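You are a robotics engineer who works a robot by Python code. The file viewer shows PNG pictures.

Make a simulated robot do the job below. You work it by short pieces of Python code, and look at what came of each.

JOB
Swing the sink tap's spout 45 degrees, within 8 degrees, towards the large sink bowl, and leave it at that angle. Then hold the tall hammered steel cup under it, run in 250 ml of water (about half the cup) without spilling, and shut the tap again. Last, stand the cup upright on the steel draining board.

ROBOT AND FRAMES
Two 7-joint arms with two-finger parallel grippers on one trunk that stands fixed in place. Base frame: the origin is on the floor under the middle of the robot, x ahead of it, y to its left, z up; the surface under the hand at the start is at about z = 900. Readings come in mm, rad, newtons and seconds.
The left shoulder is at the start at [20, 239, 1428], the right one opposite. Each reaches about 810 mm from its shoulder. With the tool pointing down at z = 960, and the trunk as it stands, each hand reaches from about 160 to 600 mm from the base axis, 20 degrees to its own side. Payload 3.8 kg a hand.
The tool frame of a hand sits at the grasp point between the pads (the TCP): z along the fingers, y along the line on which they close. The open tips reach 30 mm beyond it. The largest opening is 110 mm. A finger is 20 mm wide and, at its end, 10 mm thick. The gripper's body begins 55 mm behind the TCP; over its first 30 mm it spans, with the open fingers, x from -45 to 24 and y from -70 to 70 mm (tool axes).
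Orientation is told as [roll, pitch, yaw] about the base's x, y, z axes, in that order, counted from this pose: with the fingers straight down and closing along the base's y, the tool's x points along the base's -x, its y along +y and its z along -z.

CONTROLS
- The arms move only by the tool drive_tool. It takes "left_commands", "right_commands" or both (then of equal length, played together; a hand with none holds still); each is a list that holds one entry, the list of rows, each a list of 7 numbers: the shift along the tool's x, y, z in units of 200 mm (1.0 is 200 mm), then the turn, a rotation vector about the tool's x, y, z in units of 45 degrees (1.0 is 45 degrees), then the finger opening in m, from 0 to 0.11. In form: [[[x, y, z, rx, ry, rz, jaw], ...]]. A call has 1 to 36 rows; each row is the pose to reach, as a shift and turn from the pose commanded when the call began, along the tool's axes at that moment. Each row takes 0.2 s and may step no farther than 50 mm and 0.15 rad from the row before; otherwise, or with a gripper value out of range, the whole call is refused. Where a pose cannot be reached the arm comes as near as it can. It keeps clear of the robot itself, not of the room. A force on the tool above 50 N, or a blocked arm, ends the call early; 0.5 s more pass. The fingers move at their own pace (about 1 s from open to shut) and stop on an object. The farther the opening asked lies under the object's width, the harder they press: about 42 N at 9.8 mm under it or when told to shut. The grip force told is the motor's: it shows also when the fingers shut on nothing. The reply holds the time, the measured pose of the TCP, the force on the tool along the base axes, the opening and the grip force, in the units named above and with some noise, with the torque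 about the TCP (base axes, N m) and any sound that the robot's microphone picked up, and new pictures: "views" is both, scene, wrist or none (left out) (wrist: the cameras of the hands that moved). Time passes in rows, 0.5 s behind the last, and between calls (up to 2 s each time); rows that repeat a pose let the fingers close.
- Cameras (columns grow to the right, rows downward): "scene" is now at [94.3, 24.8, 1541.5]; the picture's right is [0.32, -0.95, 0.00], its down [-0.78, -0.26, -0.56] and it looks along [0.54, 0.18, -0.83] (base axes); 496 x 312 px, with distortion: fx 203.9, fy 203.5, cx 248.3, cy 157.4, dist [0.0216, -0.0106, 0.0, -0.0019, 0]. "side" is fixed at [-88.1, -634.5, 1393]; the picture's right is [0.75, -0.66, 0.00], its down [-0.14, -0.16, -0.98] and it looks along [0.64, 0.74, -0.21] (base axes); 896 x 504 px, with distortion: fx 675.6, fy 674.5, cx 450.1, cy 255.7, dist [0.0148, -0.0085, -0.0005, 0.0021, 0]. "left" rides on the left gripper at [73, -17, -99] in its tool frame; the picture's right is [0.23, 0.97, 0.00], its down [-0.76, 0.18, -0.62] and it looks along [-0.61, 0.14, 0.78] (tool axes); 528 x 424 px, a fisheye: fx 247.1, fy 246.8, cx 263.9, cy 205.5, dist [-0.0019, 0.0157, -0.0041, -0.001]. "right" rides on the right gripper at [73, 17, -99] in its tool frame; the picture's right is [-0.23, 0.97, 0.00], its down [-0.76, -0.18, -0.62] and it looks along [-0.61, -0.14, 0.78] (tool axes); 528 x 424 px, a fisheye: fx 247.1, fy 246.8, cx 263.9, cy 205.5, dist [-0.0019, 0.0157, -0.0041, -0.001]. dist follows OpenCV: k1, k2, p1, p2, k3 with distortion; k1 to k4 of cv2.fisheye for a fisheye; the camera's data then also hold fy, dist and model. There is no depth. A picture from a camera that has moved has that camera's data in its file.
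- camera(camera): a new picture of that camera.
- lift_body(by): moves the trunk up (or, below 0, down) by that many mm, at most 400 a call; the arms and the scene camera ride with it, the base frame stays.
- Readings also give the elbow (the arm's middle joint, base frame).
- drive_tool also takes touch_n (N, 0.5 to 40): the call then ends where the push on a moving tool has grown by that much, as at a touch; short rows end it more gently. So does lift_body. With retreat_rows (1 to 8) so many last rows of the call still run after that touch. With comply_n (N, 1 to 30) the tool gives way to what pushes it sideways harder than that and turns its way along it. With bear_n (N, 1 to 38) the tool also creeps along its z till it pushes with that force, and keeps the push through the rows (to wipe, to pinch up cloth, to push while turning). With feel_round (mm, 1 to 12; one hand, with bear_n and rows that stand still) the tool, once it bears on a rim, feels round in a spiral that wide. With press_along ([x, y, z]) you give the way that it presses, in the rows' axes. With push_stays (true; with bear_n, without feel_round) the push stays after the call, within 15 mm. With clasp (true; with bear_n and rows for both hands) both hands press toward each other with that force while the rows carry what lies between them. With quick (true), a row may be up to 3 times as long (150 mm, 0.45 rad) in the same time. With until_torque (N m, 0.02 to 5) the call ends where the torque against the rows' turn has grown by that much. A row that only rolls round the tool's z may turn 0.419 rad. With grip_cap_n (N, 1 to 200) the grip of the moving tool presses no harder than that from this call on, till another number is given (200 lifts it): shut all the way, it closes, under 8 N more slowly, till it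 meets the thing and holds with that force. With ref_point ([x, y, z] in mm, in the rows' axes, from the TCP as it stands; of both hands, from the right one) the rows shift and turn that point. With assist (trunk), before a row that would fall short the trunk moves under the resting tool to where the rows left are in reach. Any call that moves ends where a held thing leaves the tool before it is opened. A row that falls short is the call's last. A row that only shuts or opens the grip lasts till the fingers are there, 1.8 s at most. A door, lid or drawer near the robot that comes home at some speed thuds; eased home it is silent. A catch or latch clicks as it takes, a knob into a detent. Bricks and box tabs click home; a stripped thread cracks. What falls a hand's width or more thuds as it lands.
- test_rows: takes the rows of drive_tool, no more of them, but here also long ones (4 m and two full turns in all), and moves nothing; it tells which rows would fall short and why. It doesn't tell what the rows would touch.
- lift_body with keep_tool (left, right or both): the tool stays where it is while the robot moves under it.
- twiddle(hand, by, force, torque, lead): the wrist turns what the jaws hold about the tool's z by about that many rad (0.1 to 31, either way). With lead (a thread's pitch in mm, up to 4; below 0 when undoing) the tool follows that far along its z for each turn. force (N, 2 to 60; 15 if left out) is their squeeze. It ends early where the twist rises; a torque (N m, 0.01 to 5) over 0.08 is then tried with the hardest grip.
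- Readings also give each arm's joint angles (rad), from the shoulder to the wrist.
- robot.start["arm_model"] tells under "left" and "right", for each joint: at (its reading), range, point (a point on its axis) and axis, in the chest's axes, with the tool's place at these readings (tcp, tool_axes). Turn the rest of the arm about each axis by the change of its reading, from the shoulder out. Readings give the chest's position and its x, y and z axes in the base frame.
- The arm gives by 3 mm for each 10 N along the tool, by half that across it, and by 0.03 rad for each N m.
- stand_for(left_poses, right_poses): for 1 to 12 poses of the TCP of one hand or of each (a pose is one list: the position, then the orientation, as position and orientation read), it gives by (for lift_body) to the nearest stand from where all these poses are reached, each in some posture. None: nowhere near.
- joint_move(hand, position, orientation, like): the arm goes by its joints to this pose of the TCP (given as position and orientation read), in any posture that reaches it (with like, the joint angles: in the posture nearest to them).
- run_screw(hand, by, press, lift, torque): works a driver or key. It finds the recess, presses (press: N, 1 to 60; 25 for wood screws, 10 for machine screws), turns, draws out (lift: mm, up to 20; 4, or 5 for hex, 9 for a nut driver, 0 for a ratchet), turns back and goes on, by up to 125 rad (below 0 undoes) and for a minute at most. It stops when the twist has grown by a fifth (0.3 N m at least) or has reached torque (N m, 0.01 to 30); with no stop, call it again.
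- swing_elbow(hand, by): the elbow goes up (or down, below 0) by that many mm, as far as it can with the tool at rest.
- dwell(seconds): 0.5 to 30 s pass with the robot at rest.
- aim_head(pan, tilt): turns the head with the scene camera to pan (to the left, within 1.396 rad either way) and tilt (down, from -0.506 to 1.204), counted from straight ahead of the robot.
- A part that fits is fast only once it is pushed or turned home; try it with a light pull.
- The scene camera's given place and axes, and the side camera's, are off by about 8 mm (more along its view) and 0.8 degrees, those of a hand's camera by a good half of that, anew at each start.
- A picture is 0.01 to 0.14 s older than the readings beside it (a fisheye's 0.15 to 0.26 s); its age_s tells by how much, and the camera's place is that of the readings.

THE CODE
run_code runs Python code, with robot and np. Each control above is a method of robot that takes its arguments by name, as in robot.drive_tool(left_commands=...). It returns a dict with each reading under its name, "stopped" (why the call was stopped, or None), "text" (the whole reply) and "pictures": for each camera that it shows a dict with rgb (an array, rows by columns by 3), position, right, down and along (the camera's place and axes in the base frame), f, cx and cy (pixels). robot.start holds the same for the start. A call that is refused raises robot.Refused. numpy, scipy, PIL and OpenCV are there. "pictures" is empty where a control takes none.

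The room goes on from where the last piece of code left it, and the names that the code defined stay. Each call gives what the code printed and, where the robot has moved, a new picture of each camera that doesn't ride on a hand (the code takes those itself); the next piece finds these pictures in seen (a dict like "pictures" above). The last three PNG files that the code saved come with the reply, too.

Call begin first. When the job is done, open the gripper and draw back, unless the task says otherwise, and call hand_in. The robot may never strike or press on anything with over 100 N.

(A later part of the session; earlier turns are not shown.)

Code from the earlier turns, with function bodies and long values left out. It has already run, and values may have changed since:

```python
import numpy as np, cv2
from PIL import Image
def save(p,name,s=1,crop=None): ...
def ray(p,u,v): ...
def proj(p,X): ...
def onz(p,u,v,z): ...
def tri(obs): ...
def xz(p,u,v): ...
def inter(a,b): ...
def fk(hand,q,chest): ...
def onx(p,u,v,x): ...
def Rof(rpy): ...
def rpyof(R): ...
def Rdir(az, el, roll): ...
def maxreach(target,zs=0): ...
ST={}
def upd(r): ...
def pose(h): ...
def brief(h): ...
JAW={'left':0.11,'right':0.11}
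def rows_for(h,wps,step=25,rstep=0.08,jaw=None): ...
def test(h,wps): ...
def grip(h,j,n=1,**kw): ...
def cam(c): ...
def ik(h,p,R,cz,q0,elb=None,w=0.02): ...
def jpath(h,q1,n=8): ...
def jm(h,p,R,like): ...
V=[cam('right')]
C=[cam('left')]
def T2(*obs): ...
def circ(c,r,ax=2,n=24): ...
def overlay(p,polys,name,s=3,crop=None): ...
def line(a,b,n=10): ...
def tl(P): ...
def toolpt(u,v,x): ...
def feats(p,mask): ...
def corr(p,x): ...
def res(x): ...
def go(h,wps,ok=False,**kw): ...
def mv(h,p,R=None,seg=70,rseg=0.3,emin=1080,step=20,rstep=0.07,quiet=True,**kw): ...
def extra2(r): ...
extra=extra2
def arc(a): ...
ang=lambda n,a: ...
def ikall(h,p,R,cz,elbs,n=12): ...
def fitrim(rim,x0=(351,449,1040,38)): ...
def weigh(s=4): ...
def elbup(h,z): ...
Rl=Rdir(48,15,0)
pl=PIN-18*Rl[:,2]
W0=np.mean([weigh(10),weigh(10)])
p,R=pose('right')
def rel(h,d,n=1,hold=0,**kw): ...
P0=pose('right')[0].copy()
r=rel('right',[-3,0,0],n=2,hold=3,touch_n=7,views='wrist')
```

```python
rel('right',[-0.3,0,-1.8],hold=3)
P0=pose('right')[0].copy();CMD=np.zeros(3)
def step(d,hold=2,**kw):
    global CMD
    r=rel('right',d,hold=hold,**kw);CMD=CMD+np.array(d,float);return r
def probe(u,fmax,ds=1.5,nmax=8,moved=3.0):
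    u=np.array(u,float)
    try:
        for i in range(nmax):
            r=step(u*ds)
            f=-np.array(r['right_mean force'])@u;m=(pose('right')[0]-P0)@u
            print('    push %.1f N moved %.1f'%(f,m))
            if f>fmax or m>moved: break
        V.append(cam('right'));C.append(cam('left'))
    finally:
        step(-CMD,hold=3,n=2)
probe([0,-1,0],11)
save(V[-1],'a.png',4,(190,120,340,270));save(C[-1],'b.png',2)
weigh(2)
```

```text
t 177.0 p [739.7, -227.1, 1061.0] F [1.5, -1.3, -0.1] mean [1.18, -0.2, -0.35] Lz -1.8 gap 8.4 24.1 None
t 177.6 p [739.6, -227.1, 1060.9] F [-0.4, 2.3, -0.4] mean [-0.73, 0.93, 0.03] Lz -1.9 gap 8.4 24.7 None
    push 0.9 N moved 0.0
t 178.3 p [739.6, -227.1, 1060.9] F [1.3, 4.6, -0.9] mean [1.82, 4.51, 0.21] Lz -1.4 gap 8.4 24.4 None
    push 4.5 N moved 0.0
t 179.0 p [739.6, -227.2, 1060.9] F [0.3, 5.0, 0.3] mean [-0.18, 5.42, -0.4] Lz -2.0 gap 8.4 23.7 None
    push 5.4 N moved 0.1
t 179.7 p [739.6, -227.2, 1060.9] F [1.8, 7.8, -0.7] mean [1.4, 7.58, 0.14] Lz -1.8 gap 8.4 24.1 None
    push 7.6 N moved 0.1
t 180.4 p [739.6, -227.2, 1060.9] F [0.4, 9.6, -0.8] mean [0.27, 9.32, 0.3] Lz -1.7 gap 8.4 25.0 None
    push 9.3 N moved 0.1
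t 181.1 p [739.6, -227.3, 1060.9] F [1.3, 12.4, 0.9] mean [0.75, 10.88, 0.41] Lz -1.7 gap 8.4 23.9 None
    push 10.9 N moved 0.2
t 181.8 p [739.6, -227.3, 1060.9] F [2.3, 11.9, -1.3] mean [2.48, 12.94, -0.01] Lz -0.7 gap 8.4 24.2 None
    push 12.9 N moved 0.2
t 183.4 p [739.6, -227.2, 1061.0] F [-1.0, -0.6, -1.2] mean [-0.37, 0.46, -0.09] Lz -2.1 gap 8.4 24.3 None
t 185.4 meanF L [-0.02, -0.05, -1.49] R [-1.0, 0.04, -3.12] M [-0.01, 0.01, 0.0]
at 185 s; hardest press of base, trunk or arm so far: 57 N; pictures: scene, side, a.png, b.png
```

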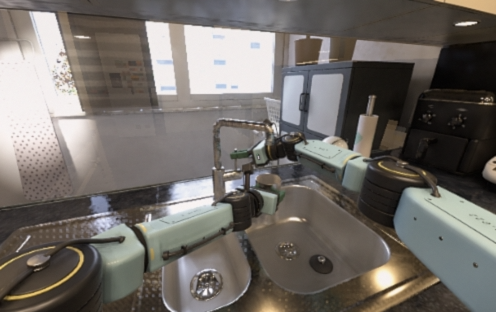

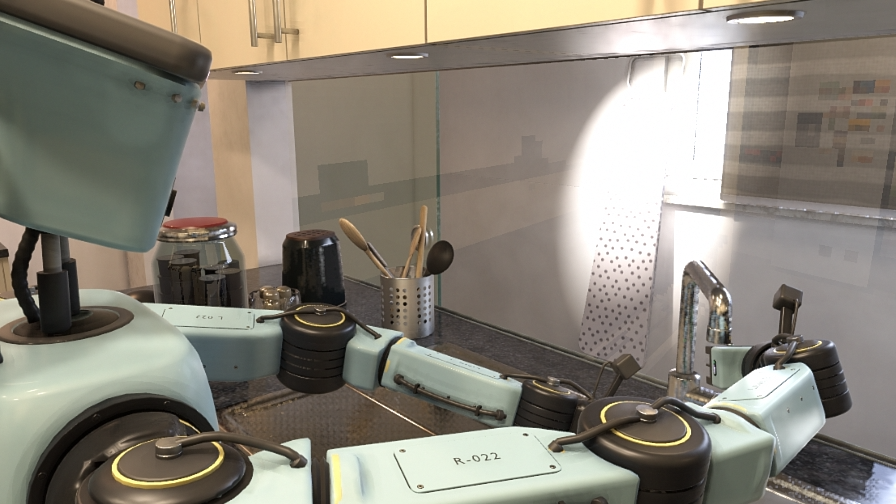

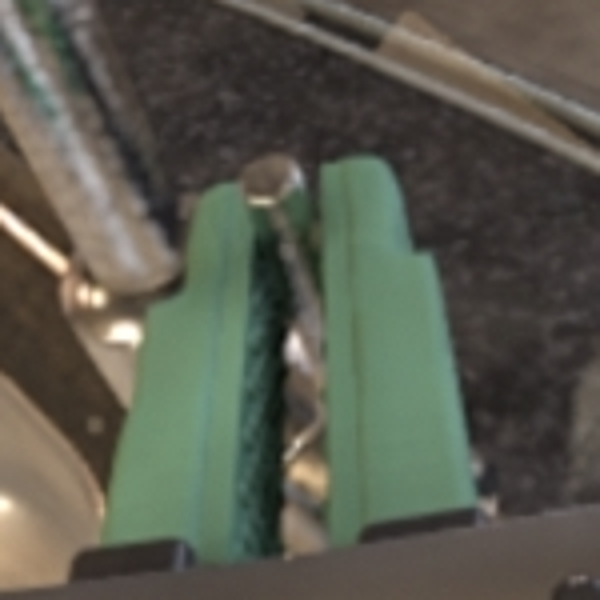

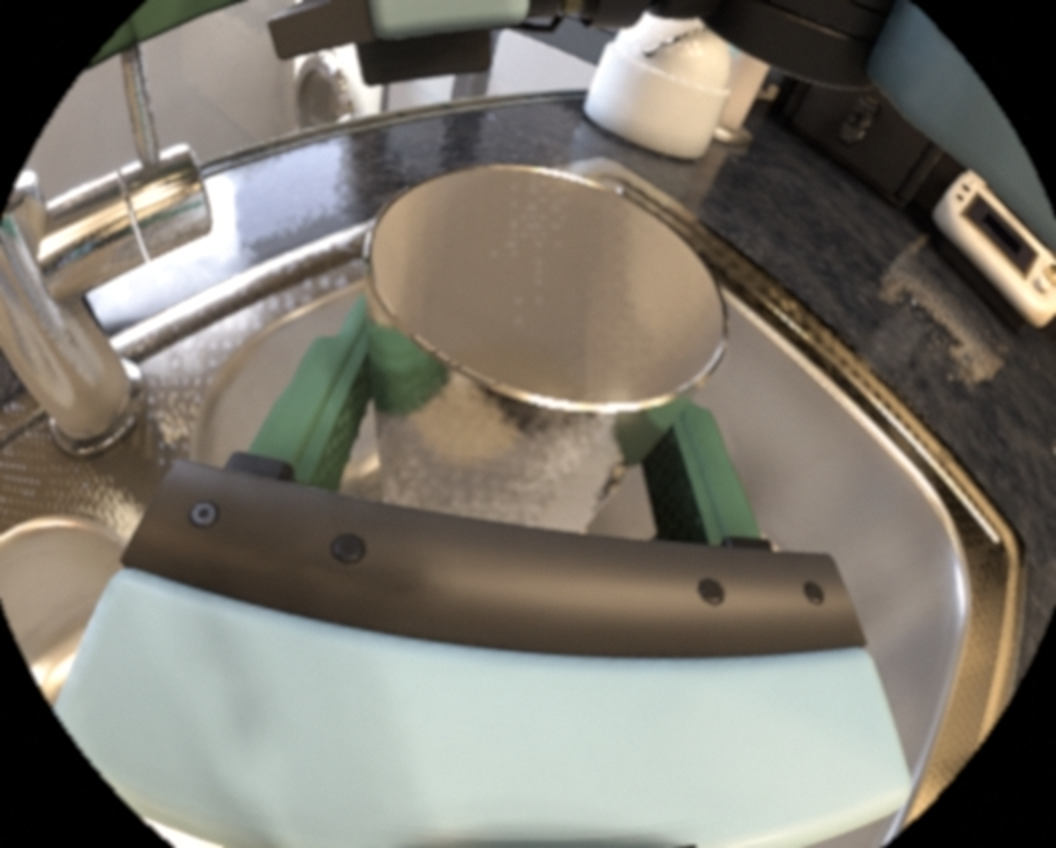

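```python
Cy=C[-1]
C.append(cam('left'));Cref=C[-1]
rel('right',[0,0,-1.0],hold=3)
P0=pose('right')[0].copy();CMD=np.zeros(3)
probe([-1,0,0],12,ds=1.0,nmax=10)
def strip(ps,crop,s,name):
    ims=[Image.fromarray(p['rgb']).crop(crop) for p in ps];w,h=ims[0].size
    o=Image.new('RGB',(w*len(ims),h))
    for i,im in enumerate(ims): o.paste(im,(i*w,0))
    o.resize((o.width*s,o.height*s),Image.BICUBIC).save(name)
strip([Cref,Cy,C[-1]],(10,0,120,160),4,'a.png')
save(C[-1],'b.png',2)
weigh(3)
```

```text
t 186.3 p [739.6, -227.2, 1061.0] F [1.5, -1.8, -0.1] mean [1.27, -0.72, -0.15] Lz -1.5 gap 8.4 24.2 None
t 187.0 p [739.6, -227.2, 1060.9] F [2.5, -1.6, 0.6] mean [1.82, -0.66, -0.1] Lz -1.5 gap 8.4 23.8 None
    push 1.8 N moved 0.0
t 187.7 p [739.1, -227.2, 1060.9] F [3.9, -1.1, -0.7] mean [3.46, -1.35, 0.4] Lz -2.0 gap 8.4 24.3 None
    push 3.5 N moved 0.5
t 188.4 p [737.8, -227.4, 1061.8] F [6.6, -1.1, 0.4] mean [6.5, -1.0, 0.6] Lz -1.5 gap 8.4 24.1 None
    push 6.5 N moved 1.8
t 189.1 p [737.3, -227.4, 1061.8] F [7.2, -0.3, -0.3] mean [7.45, -0.87, 0.51] Lz -1.2 gap 8.4 24.0 None
    push 7.5 N moved 2.3
t 190.0 p [736.5, -227.2, 1061.2] F [8.3, -0.9, -0.2] mean [8.5, -1.15, 0.09] Lz -1.3 gap 8.4 24.2 None
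    push 8.5 N moved 3.1
t 192.8 p [738.4, -228.4, 1063.1] F [-3.2, -1.6, 2.1] mean [-1.11, -1.02, 0.17] Lz -2.0 gap 8.4 24.1 None
t 196.8 meanF L [-0.19, -0.03, -1.74] R [-2.14, -1.17, 2.1] M [0.04, 0.05, -0.03]
at 197 s; hardest press of base, trunk or arm so far: 57 N; pictures: scene, side, a.png, b.png
```

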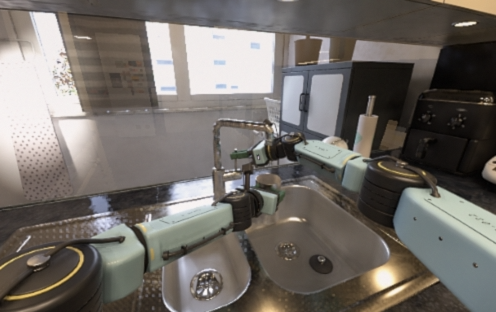

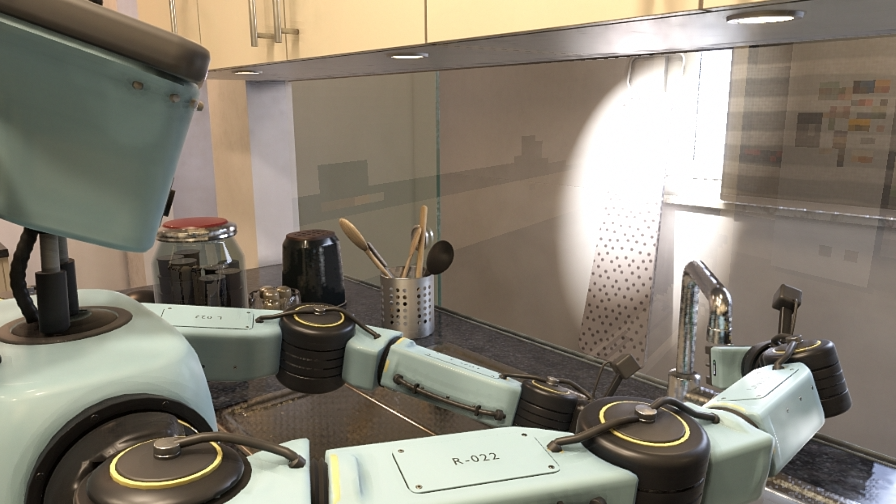

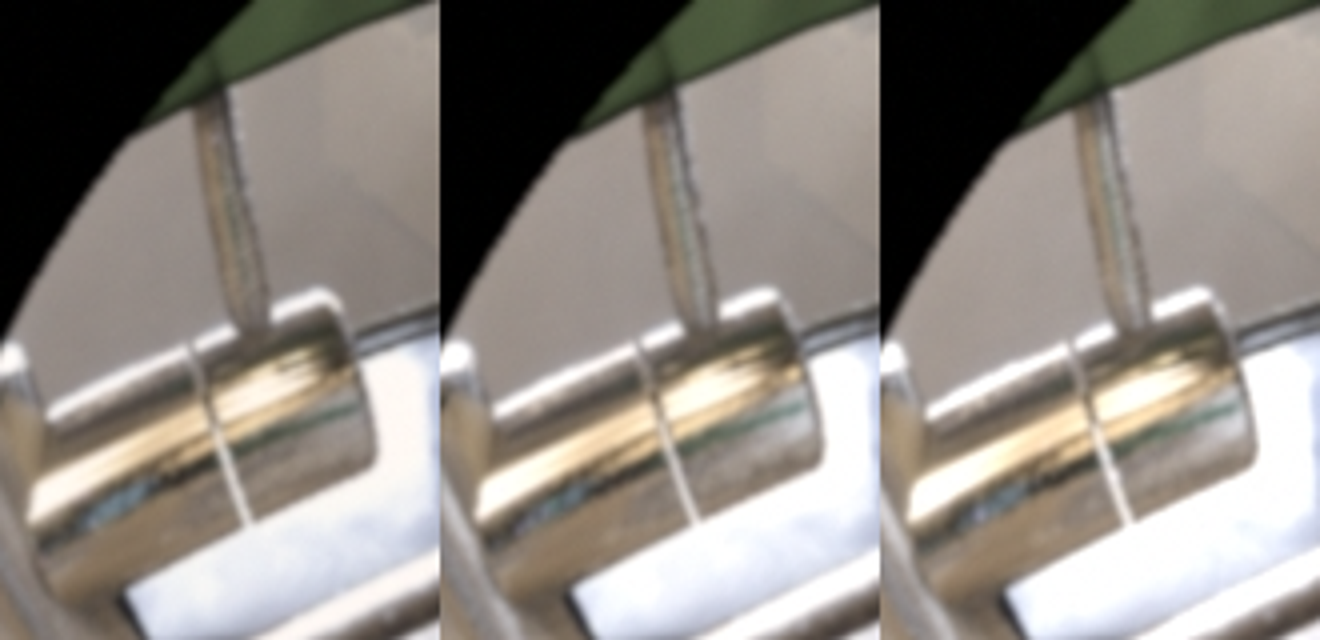

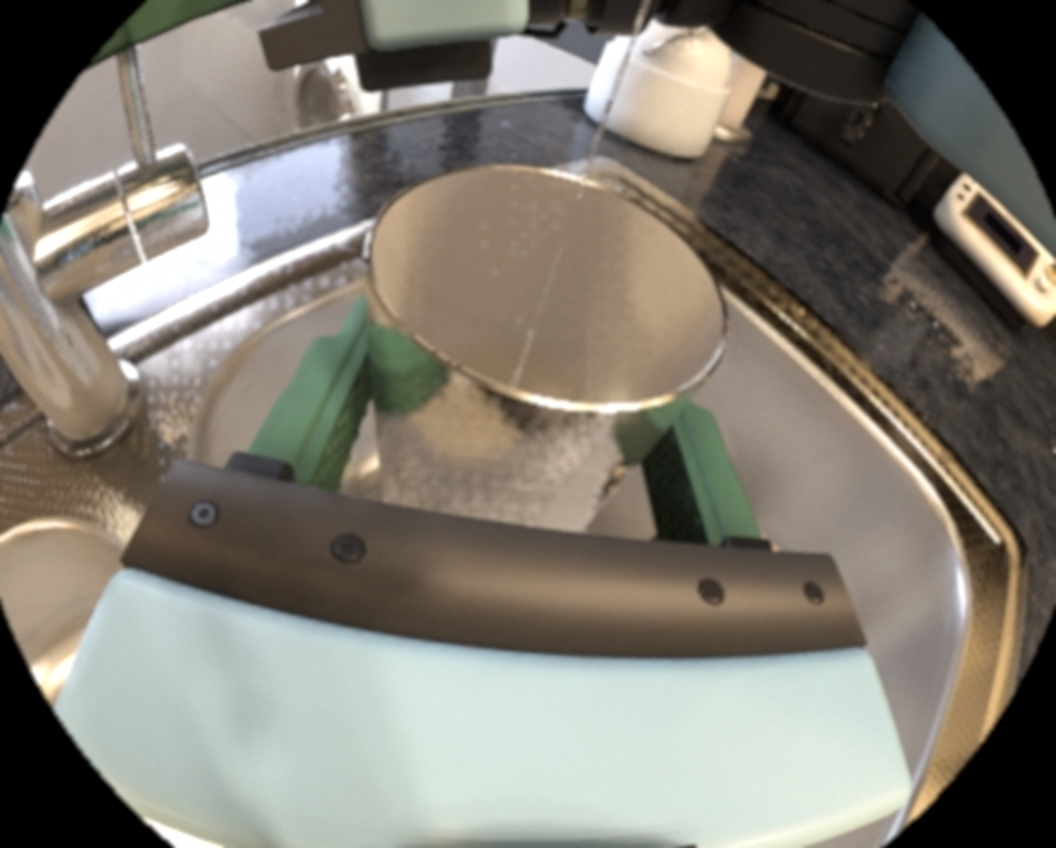

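```python
c_a=cam('left')
for i in range(5):
    r=step([1,0,0])
    if r['right_mean force'][0]<-8: break
c_b=cam('left')
strip([c_a,c_b],(180,0,380,220),3,'a.png')
w=weigh(10);print('ml',(w-1.62)/9.81*1000,CMD)
```

```text
t 200.8 p [738.9, -228.4, 1063.1] F [-3.3, -1.6, 2.5] mean [-3.11, -1.34, 2.95] Lz -2.2 gap 8.4 24.5 None
t 201.8 p [738.6, -227.9, 1061.3] F [-3.1, -2.0, 2.7] mean [-2.43, -1.18, 2.8] Lz -2.7 gap 8.4 24.2 None
t 202.5 p [740.7, -227.8, 1062.2] F [-5.2, -1.1, 2.5] mean [-4.83, -1.1, 2.4] Lz -2.1 gap 8.4 24.2 None
t 203.5 p [740.9, -227.8, 1062.2] F [-5.4, -0.7, 2.6] mean [-4.93, -1.08, 2.06] Lz -1.5 gap 8.4 24.1 None
t 204.5 p [741.1, -227.9, 1062.2] F [-10.2, -1.8, 1.8] mean [-10.12, -1.44, 1.91] Lz -1.5 gap 8.4 23.4 None
t 215.6 meanF L [0.09, 0.08, -1.55] R [-9.66, -1.74, 1.86] M [0.01, 0.02, 0.01]
ml -7.135575942915398 [5. 0. 0.]
at 216 s; hardest press of base, trunk or arm so far: 57 N; pictures: scene, side, a.png
```

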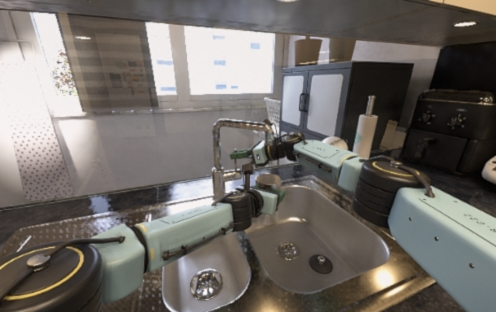

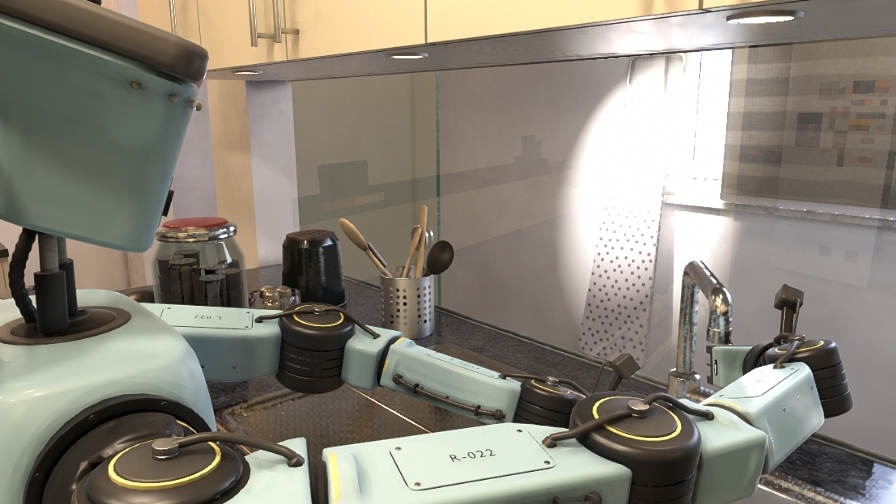

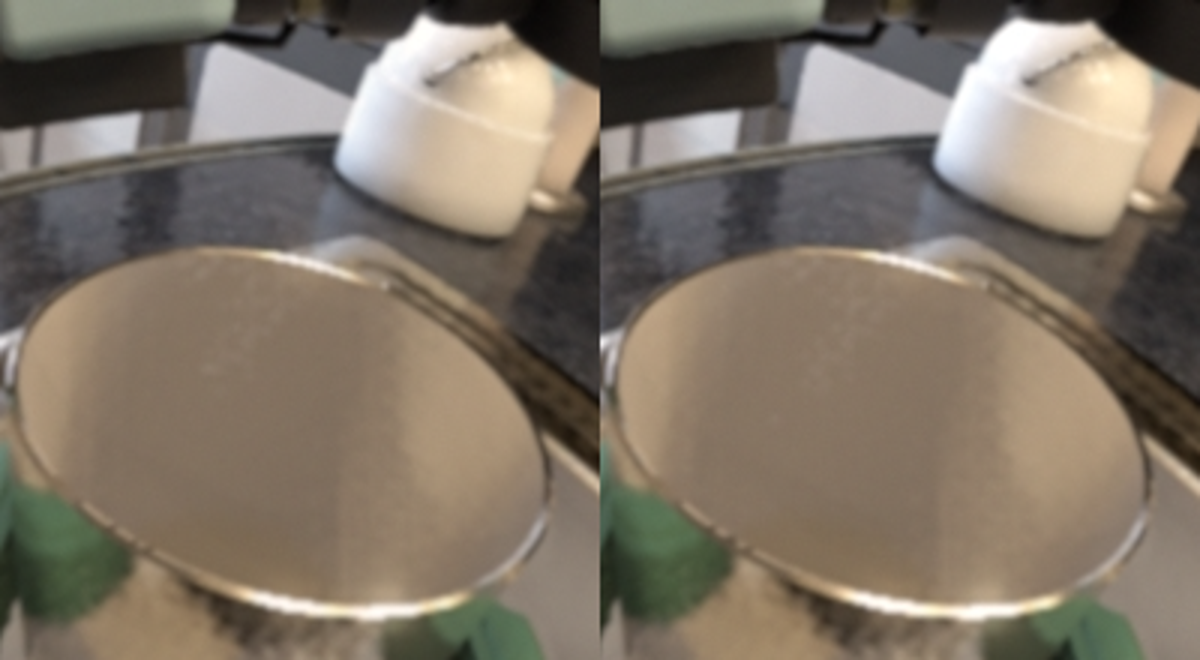

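```python
step([-2,0,0])
W0=weigh(30);W0=(W0*30+1.63*10+1.66*10+1.55*10+1.59*5)/65;print('W0',W0)
def tocmd(x,n=1,hold=2): return step([x-CMD[0],0,0],n=n,hold=hold)
def ml(w): return (w-W0)/9.81*1000
log=[]
try:
    tocmd(-5,n=2,hold=0);tocmd(-10,n=2)
    r=robot.camera(camera='left');C.append(r['pictures']['left'])
    for i in range(3):
        w=weigh(1.5);log.append((ST['time_s'],ml(w)))
        if ml(w)>150: break
    c_b=cam('left');s_b=cam('side')
finally:
    tocmd(5,n=3)
print(log)
save(c_b,'a.png',2);save(s_b,'b.png',4,(640,250,880,450))
w=weigh(10);print('ml',ml(w))
save(cam('left'),'c.png',2)
```

```text
t 216.3 p [741.1, -227.8, 1062.2] F [-2.0, -0.6, 2.1] mean [-3.16, -1.28, 2.88] Lz -1.5 gap 8.4 23.9 None
t 246.6 meanF L [0.0, -0.03, -1.58] R [-3.24, -1.45, 2.49] M [-0.02, 0.0, -0.02]
W0 1.5961538461538463
t 247.3 p [736.4, -229.0, 1061.7] F [9.1, -1.7, 1.6] mean None Lz -1.4 gap 8.5 24.8 None
t 248.5 p [731.4, -228.7, 1061.8] F [9.5, -1.4, -0.6] mean [10.29, -0.75, -0.15] Lz -1.3 gap 9.3 27.8 None
t 250.7 meanF L [-0.01, -0.04, -2.06] R [9.68, -0.64, 0.45] M [0.0, 0.05, -0.01]
t 252.6 meanF L [0.02, 0.03, -1.98] R [9.55, -0.53, 0.39] M [0.01, 0.0, -0.01]
t 254.4 meanF L [0.2, 0.1, -2.09] R [9.24, -0.48, 0.33] M [0.0, 0.01, 0.01]
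t 256.6 p [739.6, -227.7, 1062.1] F [-10.8, -2.4, 0.7] mean [-10.32, -2.08, 0.58] Lz -3.1 gap 8.0 24.0 None
[(250.7, 47.28299223712067), (252.6, 39.12804830236021), (254.4, 50.34109621265582)]
t 266.6 meanF L [-0.05, -0.12, -2.19] R [-10.11, -1.96, 0.58] M [0.04, 0.01, -0.02]
ml 60.53477613110639
at 267 s; hardest press of base, trunk or arm so far: 57 N; pictures: scene, side, a.png, b.png, c.png
```

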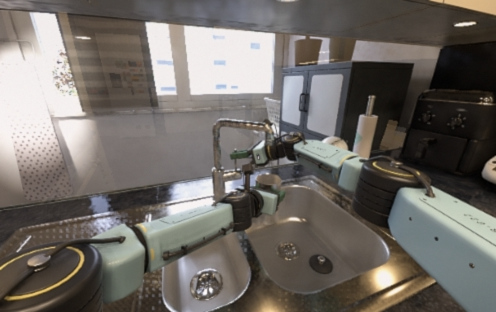

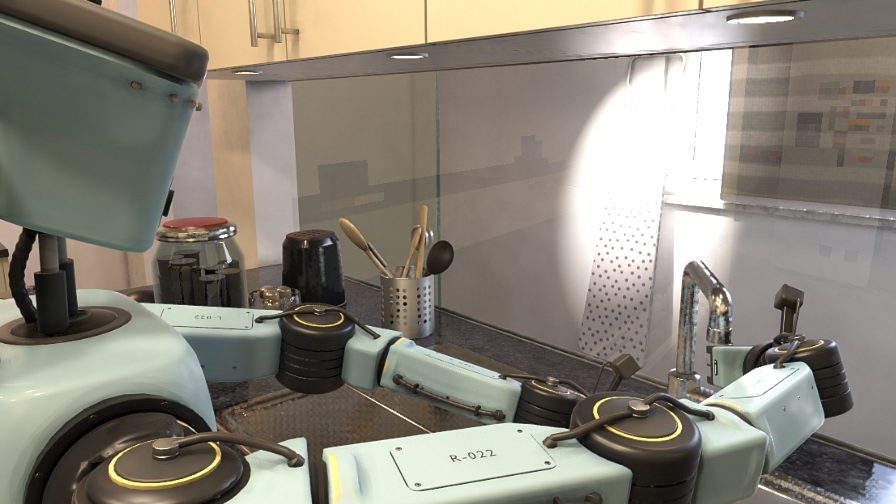

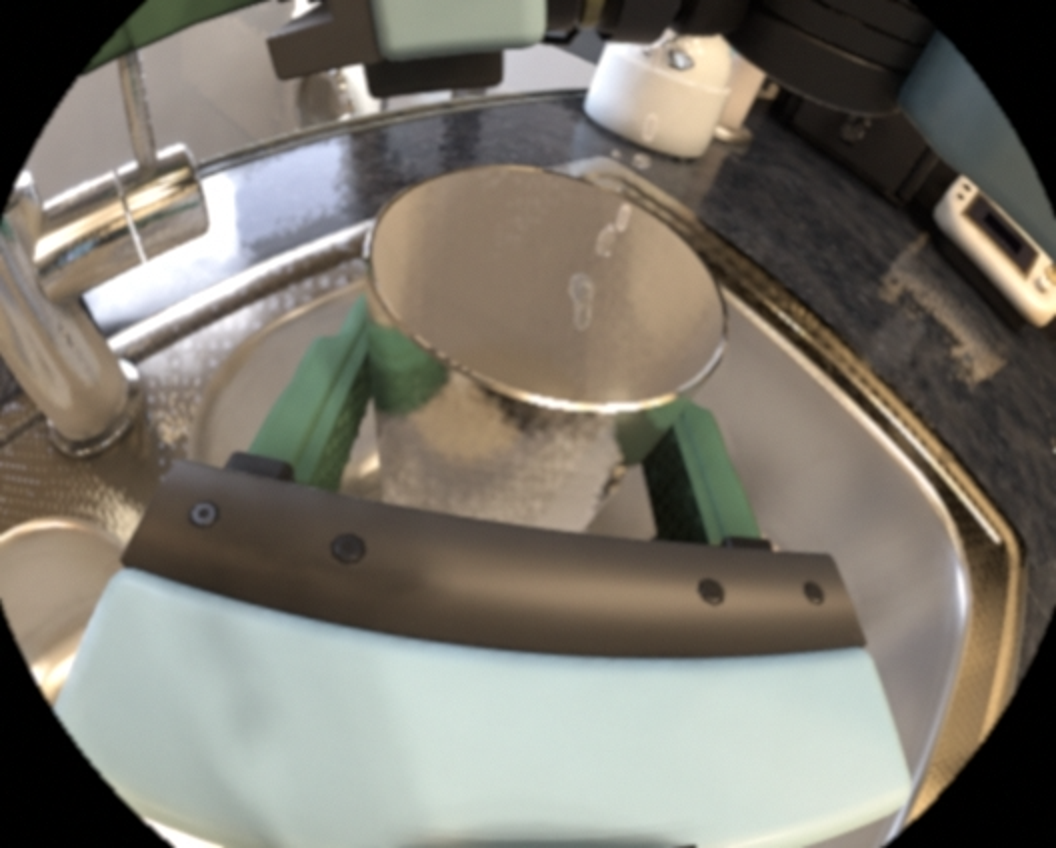

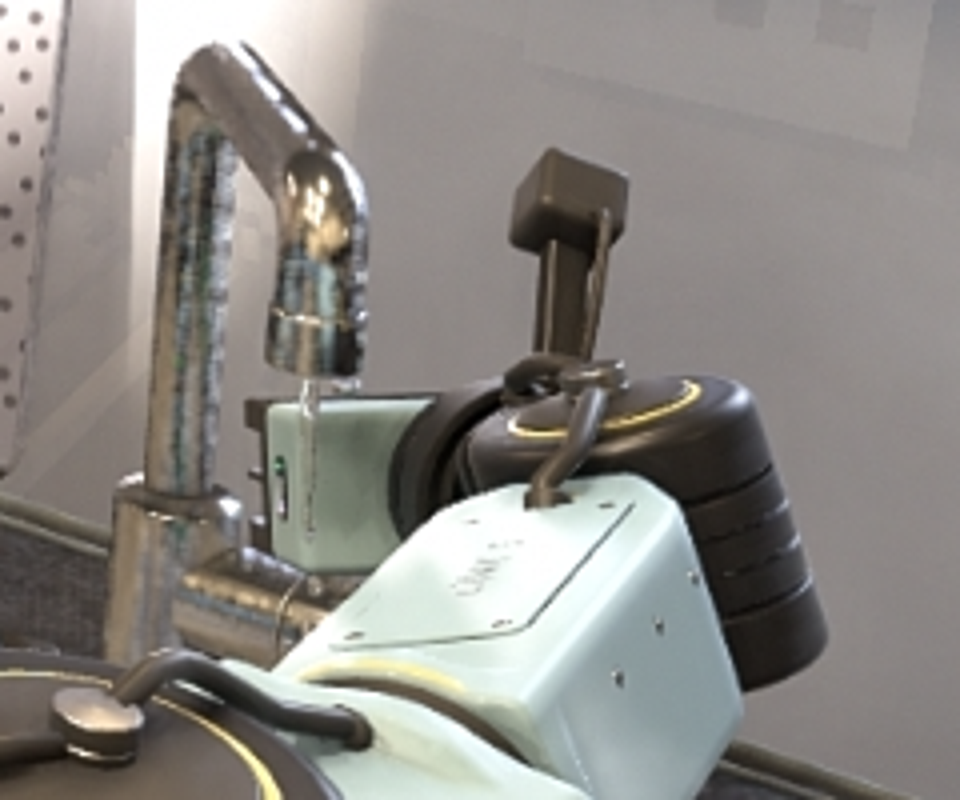

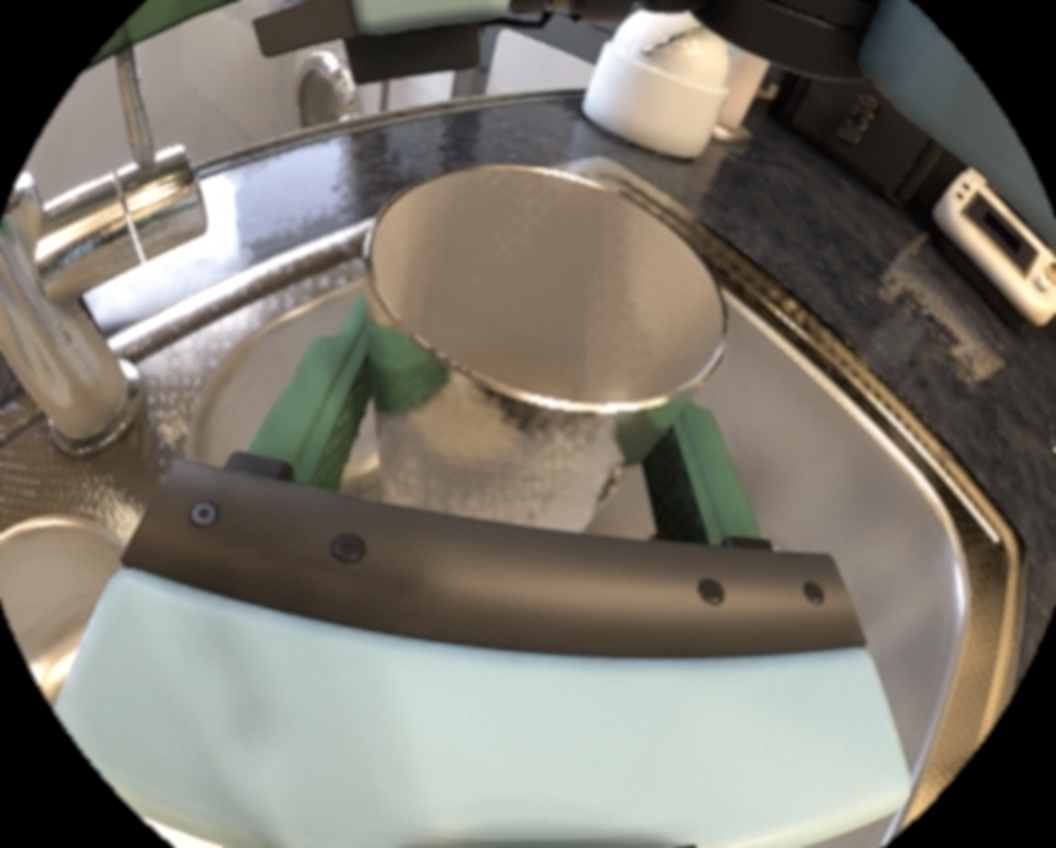

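```python
step([-2,0,0])
a=overlay(C[-2],[line([608,-270,1123],[608,-270,1000],6)],None,4,(240,0,400,200))
b=overlay(C[-1],[],None,4,(240,0,400,200));c=overlay(c_b,[],None,4,(240,0,400,200))
o=Image.new('RGB',(640*3,800));[o.paste(x,(640*i,0)) for i,x in enumerate((a,b,c))];o.save('a.png')
save(s_b,'b.png',10,(690,320,770,425))
save(C[-1],'c.png',2)
```

```text
t 267.3 p [739.5, -227.6, 1062.1] F [-2.5, -1.7, 2.6] mean [-2.4, -1.26, 2.37] Lz -1.8 gap 8.0 24.5 None
at 267 s; hardest press of base, trunk or arm so far: 57 N; pictures: scene, side, a.png, b.png, c.png
```

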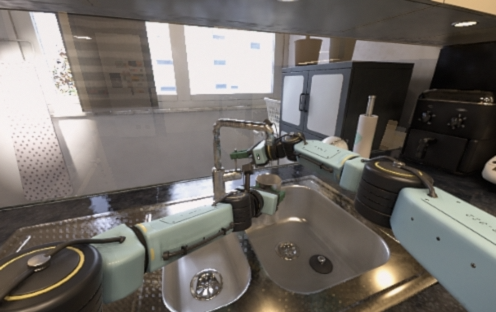

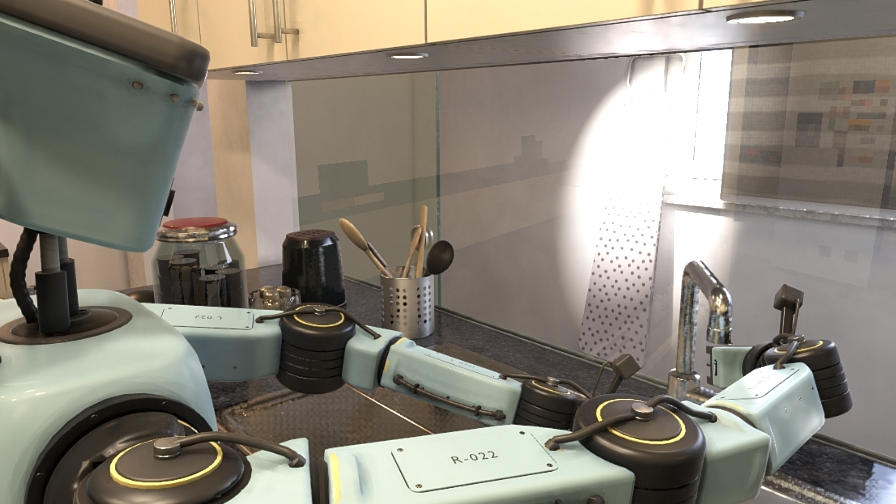

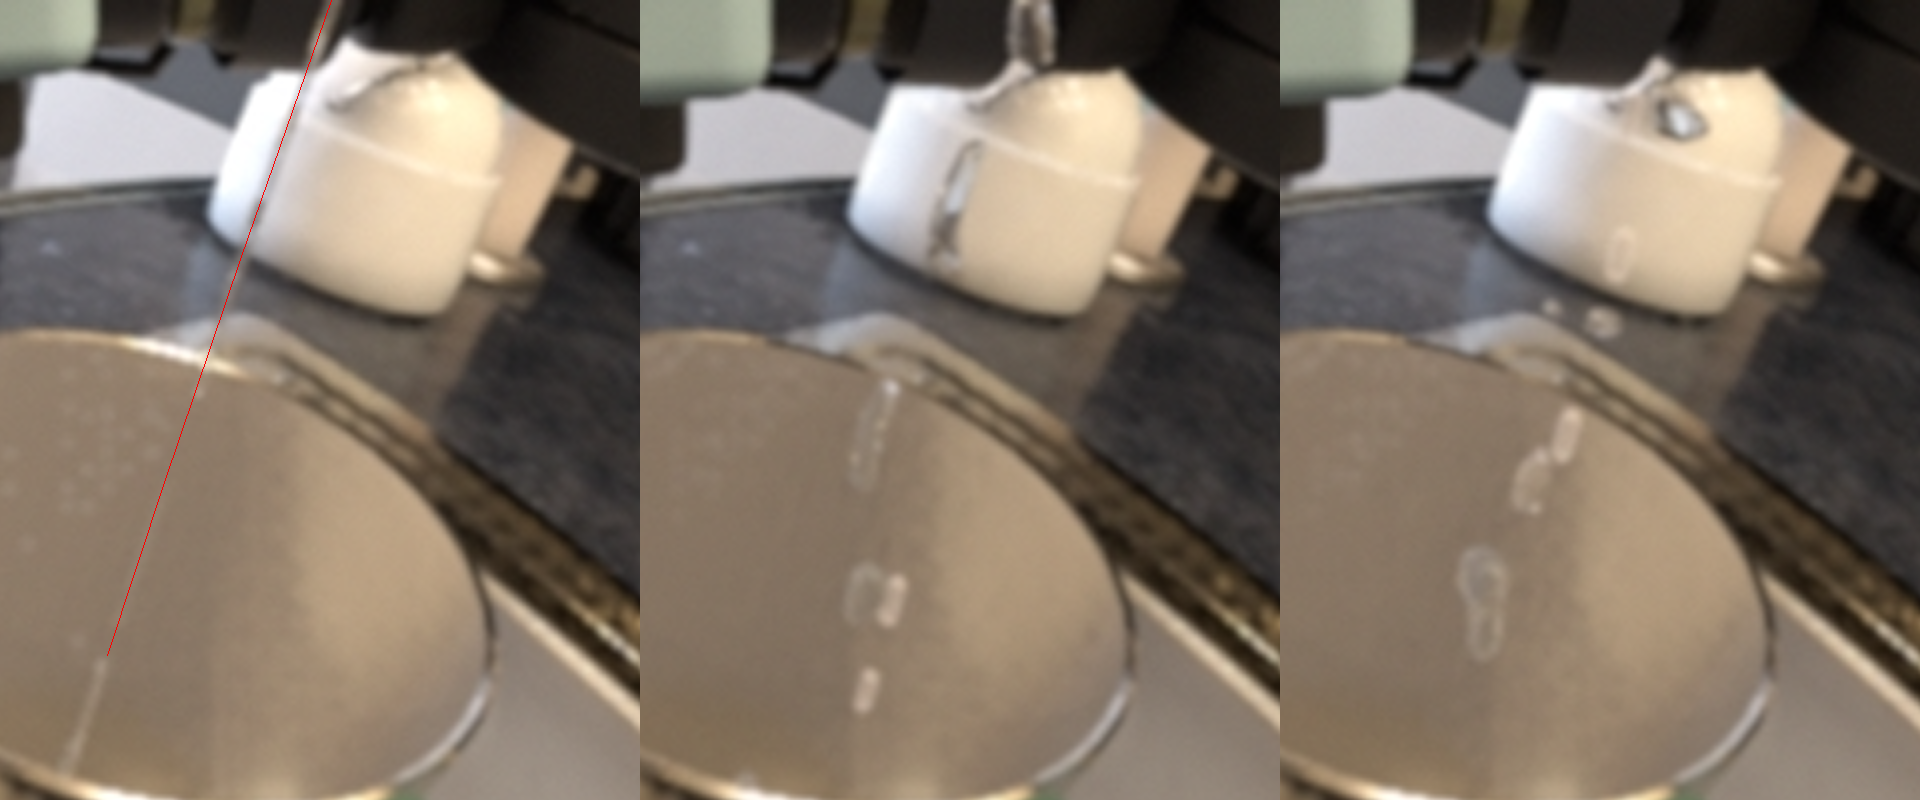

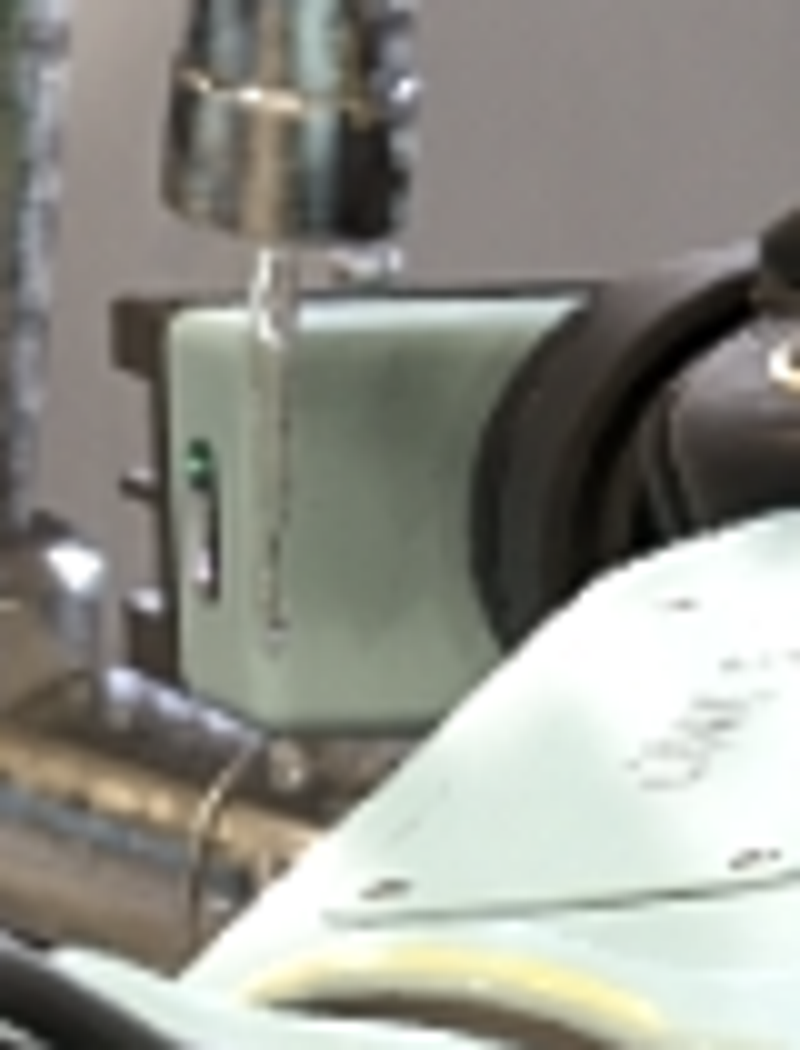

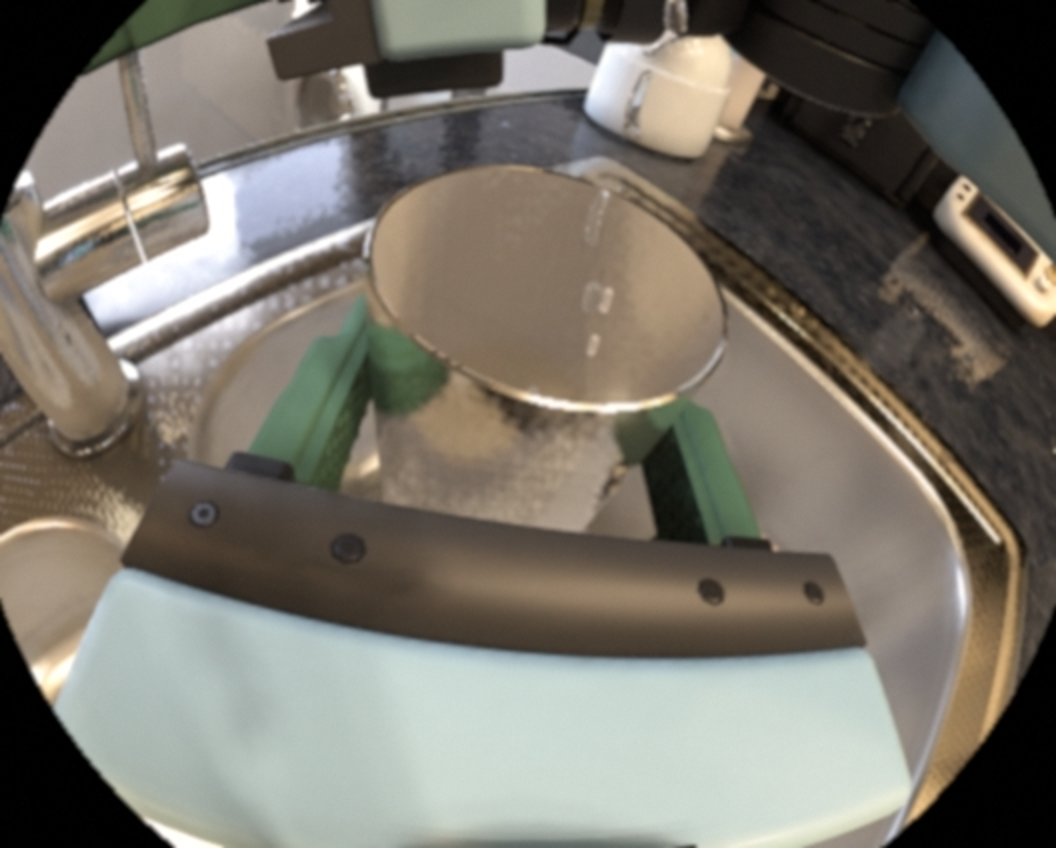

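```python
rel('left',[-5,-3,0],n=2,hold=1)
W1=weigh(15);m1=(ml(W1)*15+60.5*10)/25;print('start ml',m1)
log=[];pics=[]
try:
    tocmd(-5,n=2,hold=0);t0=ST['time_s'];tocmd(-10,n=2)
    while True:
        w=weigh(2);t=ST['time_s'];log.append((t-1.0-t0,ml(w)))
        L=np.array(log);rate=(L[:,0]@(L[:,1]-m1)+7.5*40)/(L[:,0]@L[:,0]+40)
        est=m1+rate*(t-t0);print('   rate %.1f est %.0f'%(rate,est))
        if len(log) in(2,6): pics.append(cam('left'))
        if est+rate*2.2>222 or ml(w)>245 or t-t0>40: break
finally:
    tocmd(5,n=3)
t1=ST['time_s']
pics.append(cam('left'))
step([-2,0,0])
W2=weigh(30);print('ml',ml(W2),'open for',t1-t0)
strip(pics,(170,0,380,220),3,'a.png');save(cam('left'),'b.png',2)
```

```text
t 268.2 p [595.0, -270.0, 982.2] F [-1.0, -0.6, -1.8] mean None Lz -1.8 gap 74.4 23.8 None
t 283.2 meanF L [0.06, 0.01, -2.22] R [-3.16, -1.54, 2.73] M [0.0, 0.02, -0.01]
start ml 62.35572806398494
t 283.8 p [737.0, -227.5, 1060.4] F [8.2, -2.5, 1.4] mean None Lz -1.8 gap 8.4 24.7 None
t 285.0 p [733.3, -228.8, 1061.1] F [9.6, -2.0, 1.8] mean [9.66, -2.09, 1.73] Lz -1.5 gap 8.9 26.7 None
t 287.3 meanF L [-0.16, -0.05, -2.28] R [9.92, -1.77, 1.23] M [0.02, -0.01, -0.04]
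   rate 6.9 est 86
t 289.6 meanF L [-0.06, 0.02, -2.44] R [9.38, -1.86, 1.32] M [0.01, 0.0, -0.01]
   rate 6.2 est 99
t 292.4 meanF L [-0.07, -0.07, -2.73] R [9.47, -1.76, 1.2] M [0.0, -0.02, 0.01]
   rate 6.6 est 119
t 294.7 meanF L [0.04, -0.12, -2.98] R [9.39, -1.85, 1.41] M [0.02, 0.0, 0.01]
   rate 7.2 est 141
t 297.0 meanF L [-0.04, -0.21, -3.12] R [9.16, -1.63, 1.27] M [0.03, 0.01, 0.0]
   rate 7.4 est 159
t 299.3 meanF L [-0.22, 0.19, -3.12] R [9.03, -1.56, 0.18] M [0.0, 0.03, -0.01]
   rate 7.0 est 171
t 302.1 meanF L [0.17, -0.07, -3.61] R [8.78, -1.62, 0.49] M [0.04, -0.01, 0.01]
   rate 7.4 est 198
t 304.4 meanF L [-0.01, -0.03, -3.78] R [8.74, -1.66, 0.49] M [0.02, 0.02, 0.04]
   rate 7.7 est 220
t 305.8 p [740.0, -228.6, 1062.5] F [-11.3, -2.0, 2.2] mean [-9.69, -3.1, 2.92] Lz -3.5 gap 8.2 24.0 None
t 306.5 p [739.9, -228.5, 1062.5] F [-4.0, -3.5, 3.3] mean [-3.24, -3.34, 2.3] Lz -3.6 gap 8.2 24.3 None
t 336.5 meanF L [0.04, 0.0, -3.81] R [-3.94, -2.84, 2.99] M [0.05, 0.01, 0.01]
ml 225.67239081000548 open for 22.0
at 337 s; hardest press of base, trunk or arm so far: 57 N; pictures: scene, side, a.png, b.png
```

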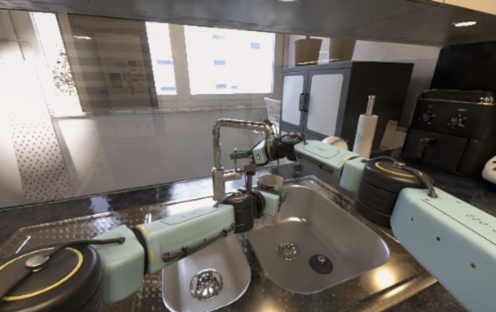

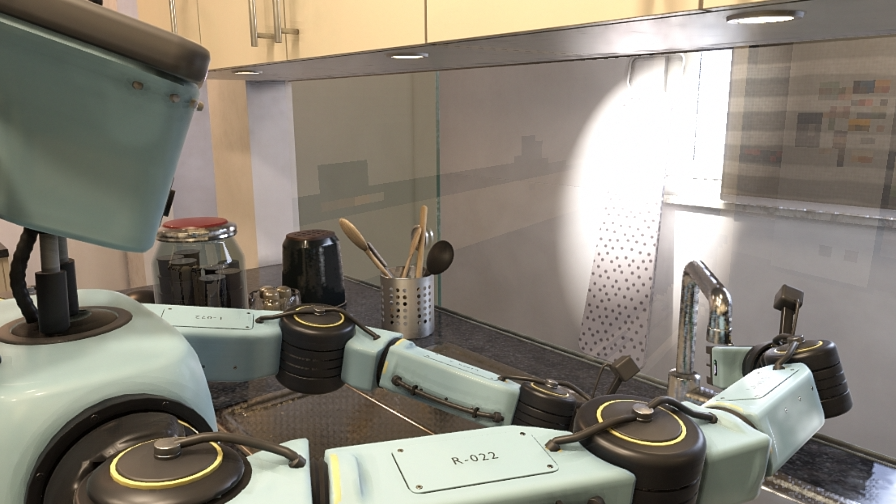

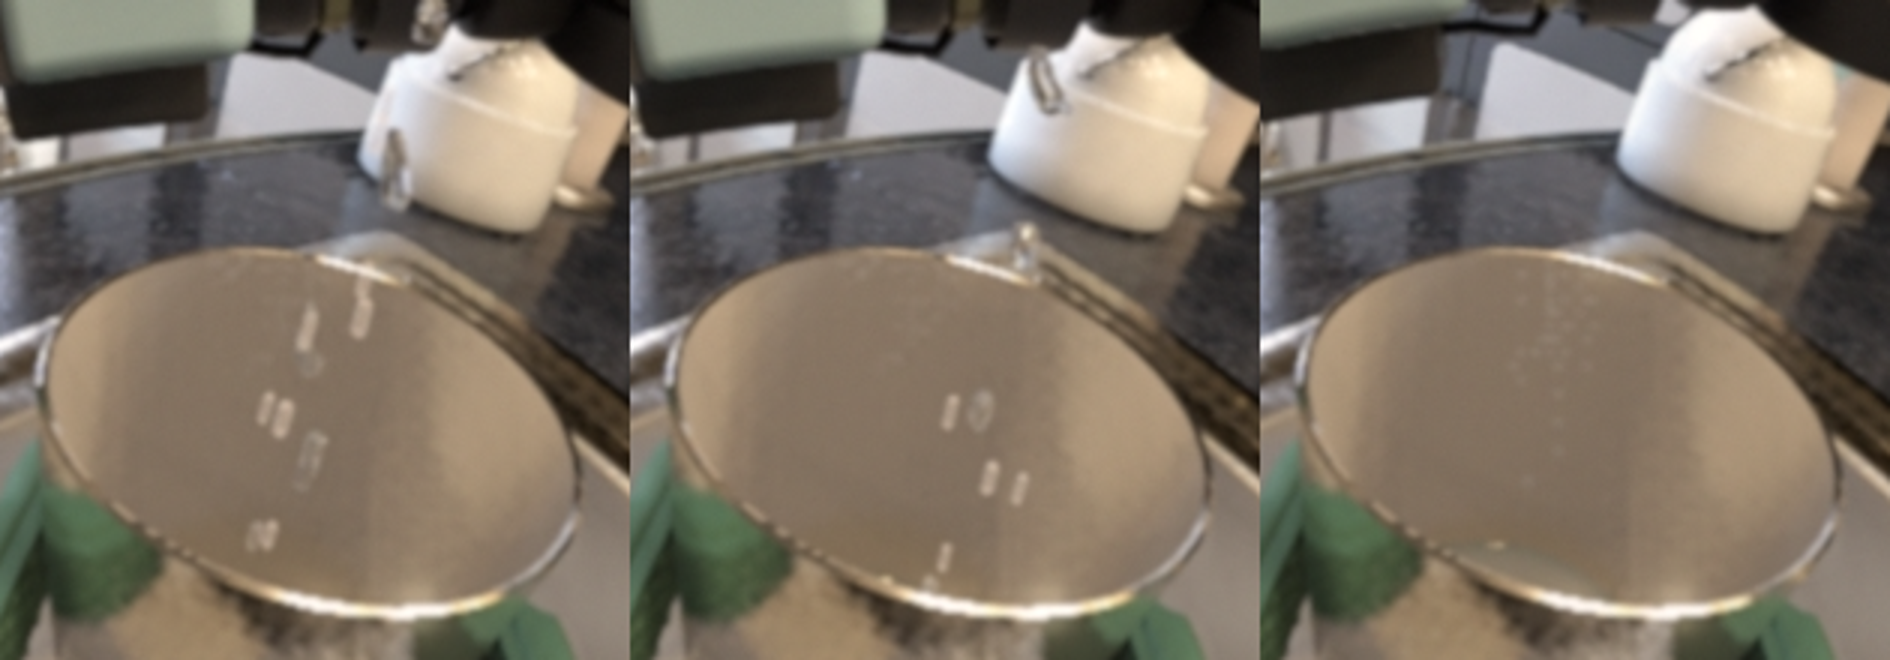

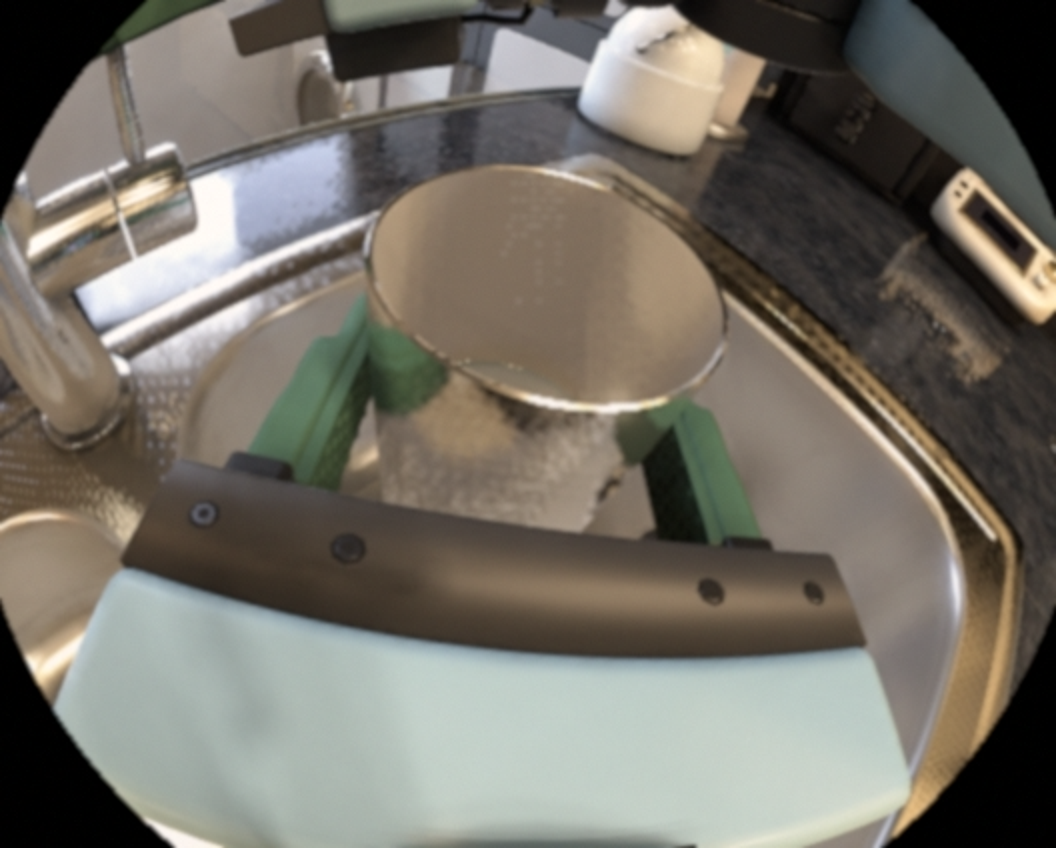

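```python
try:
    tocmd(-5,n=2,hold=0);t0=ST['time_s'];tocmd(-10,n=2)
    upd(robot.dwell(seconds=0.9))
finally:
    tocmd(5,n=3)
print('open',ST['time_s']-t0)
step([-2,0,0])
W3=weigh(30);print('ml',ml(W3))
cl=cam('left');save(cl,'a.png',2)
```

```text
t 337.4 p [737.6, -228.7, 1061.1] F [8.5, -2.8, 2.3] mean None Lz -3.5 gap 8.2 24.7 None
t 338.5 p [732.9, -227.7, 1061.8] F [10.6, -1.9, 0.7] mean [10.18, -2.34, 1.07] Lz -3.7 gap 9.0 27.3 None
t 341.1 p [740.3, -228.9, 1062.5] F [-10.2, -3.2, 2.2] mean [-10.12, -2.31, 2.72] Lz -4.0 gap 8.4 24.1 None
open 3.7000000000000455
t 341.8 p [740.2, -228.8, 1062.5] F [-2.6, -3.1, 4.1] mean [-3.05, -3.04, 3.5] Lz -3.2 gap 8.4 23.9 None
t 371.8 meanF L [-0.01, 0.01, -4.01] R [-3.81, -3.02, 3.04] M [0.02, 0.03, 0.03]
ml 246.05975064690656
at 372 s; hardest press of base, trunk or arm so far: 57 N; pictures: scene, side, a.png
```

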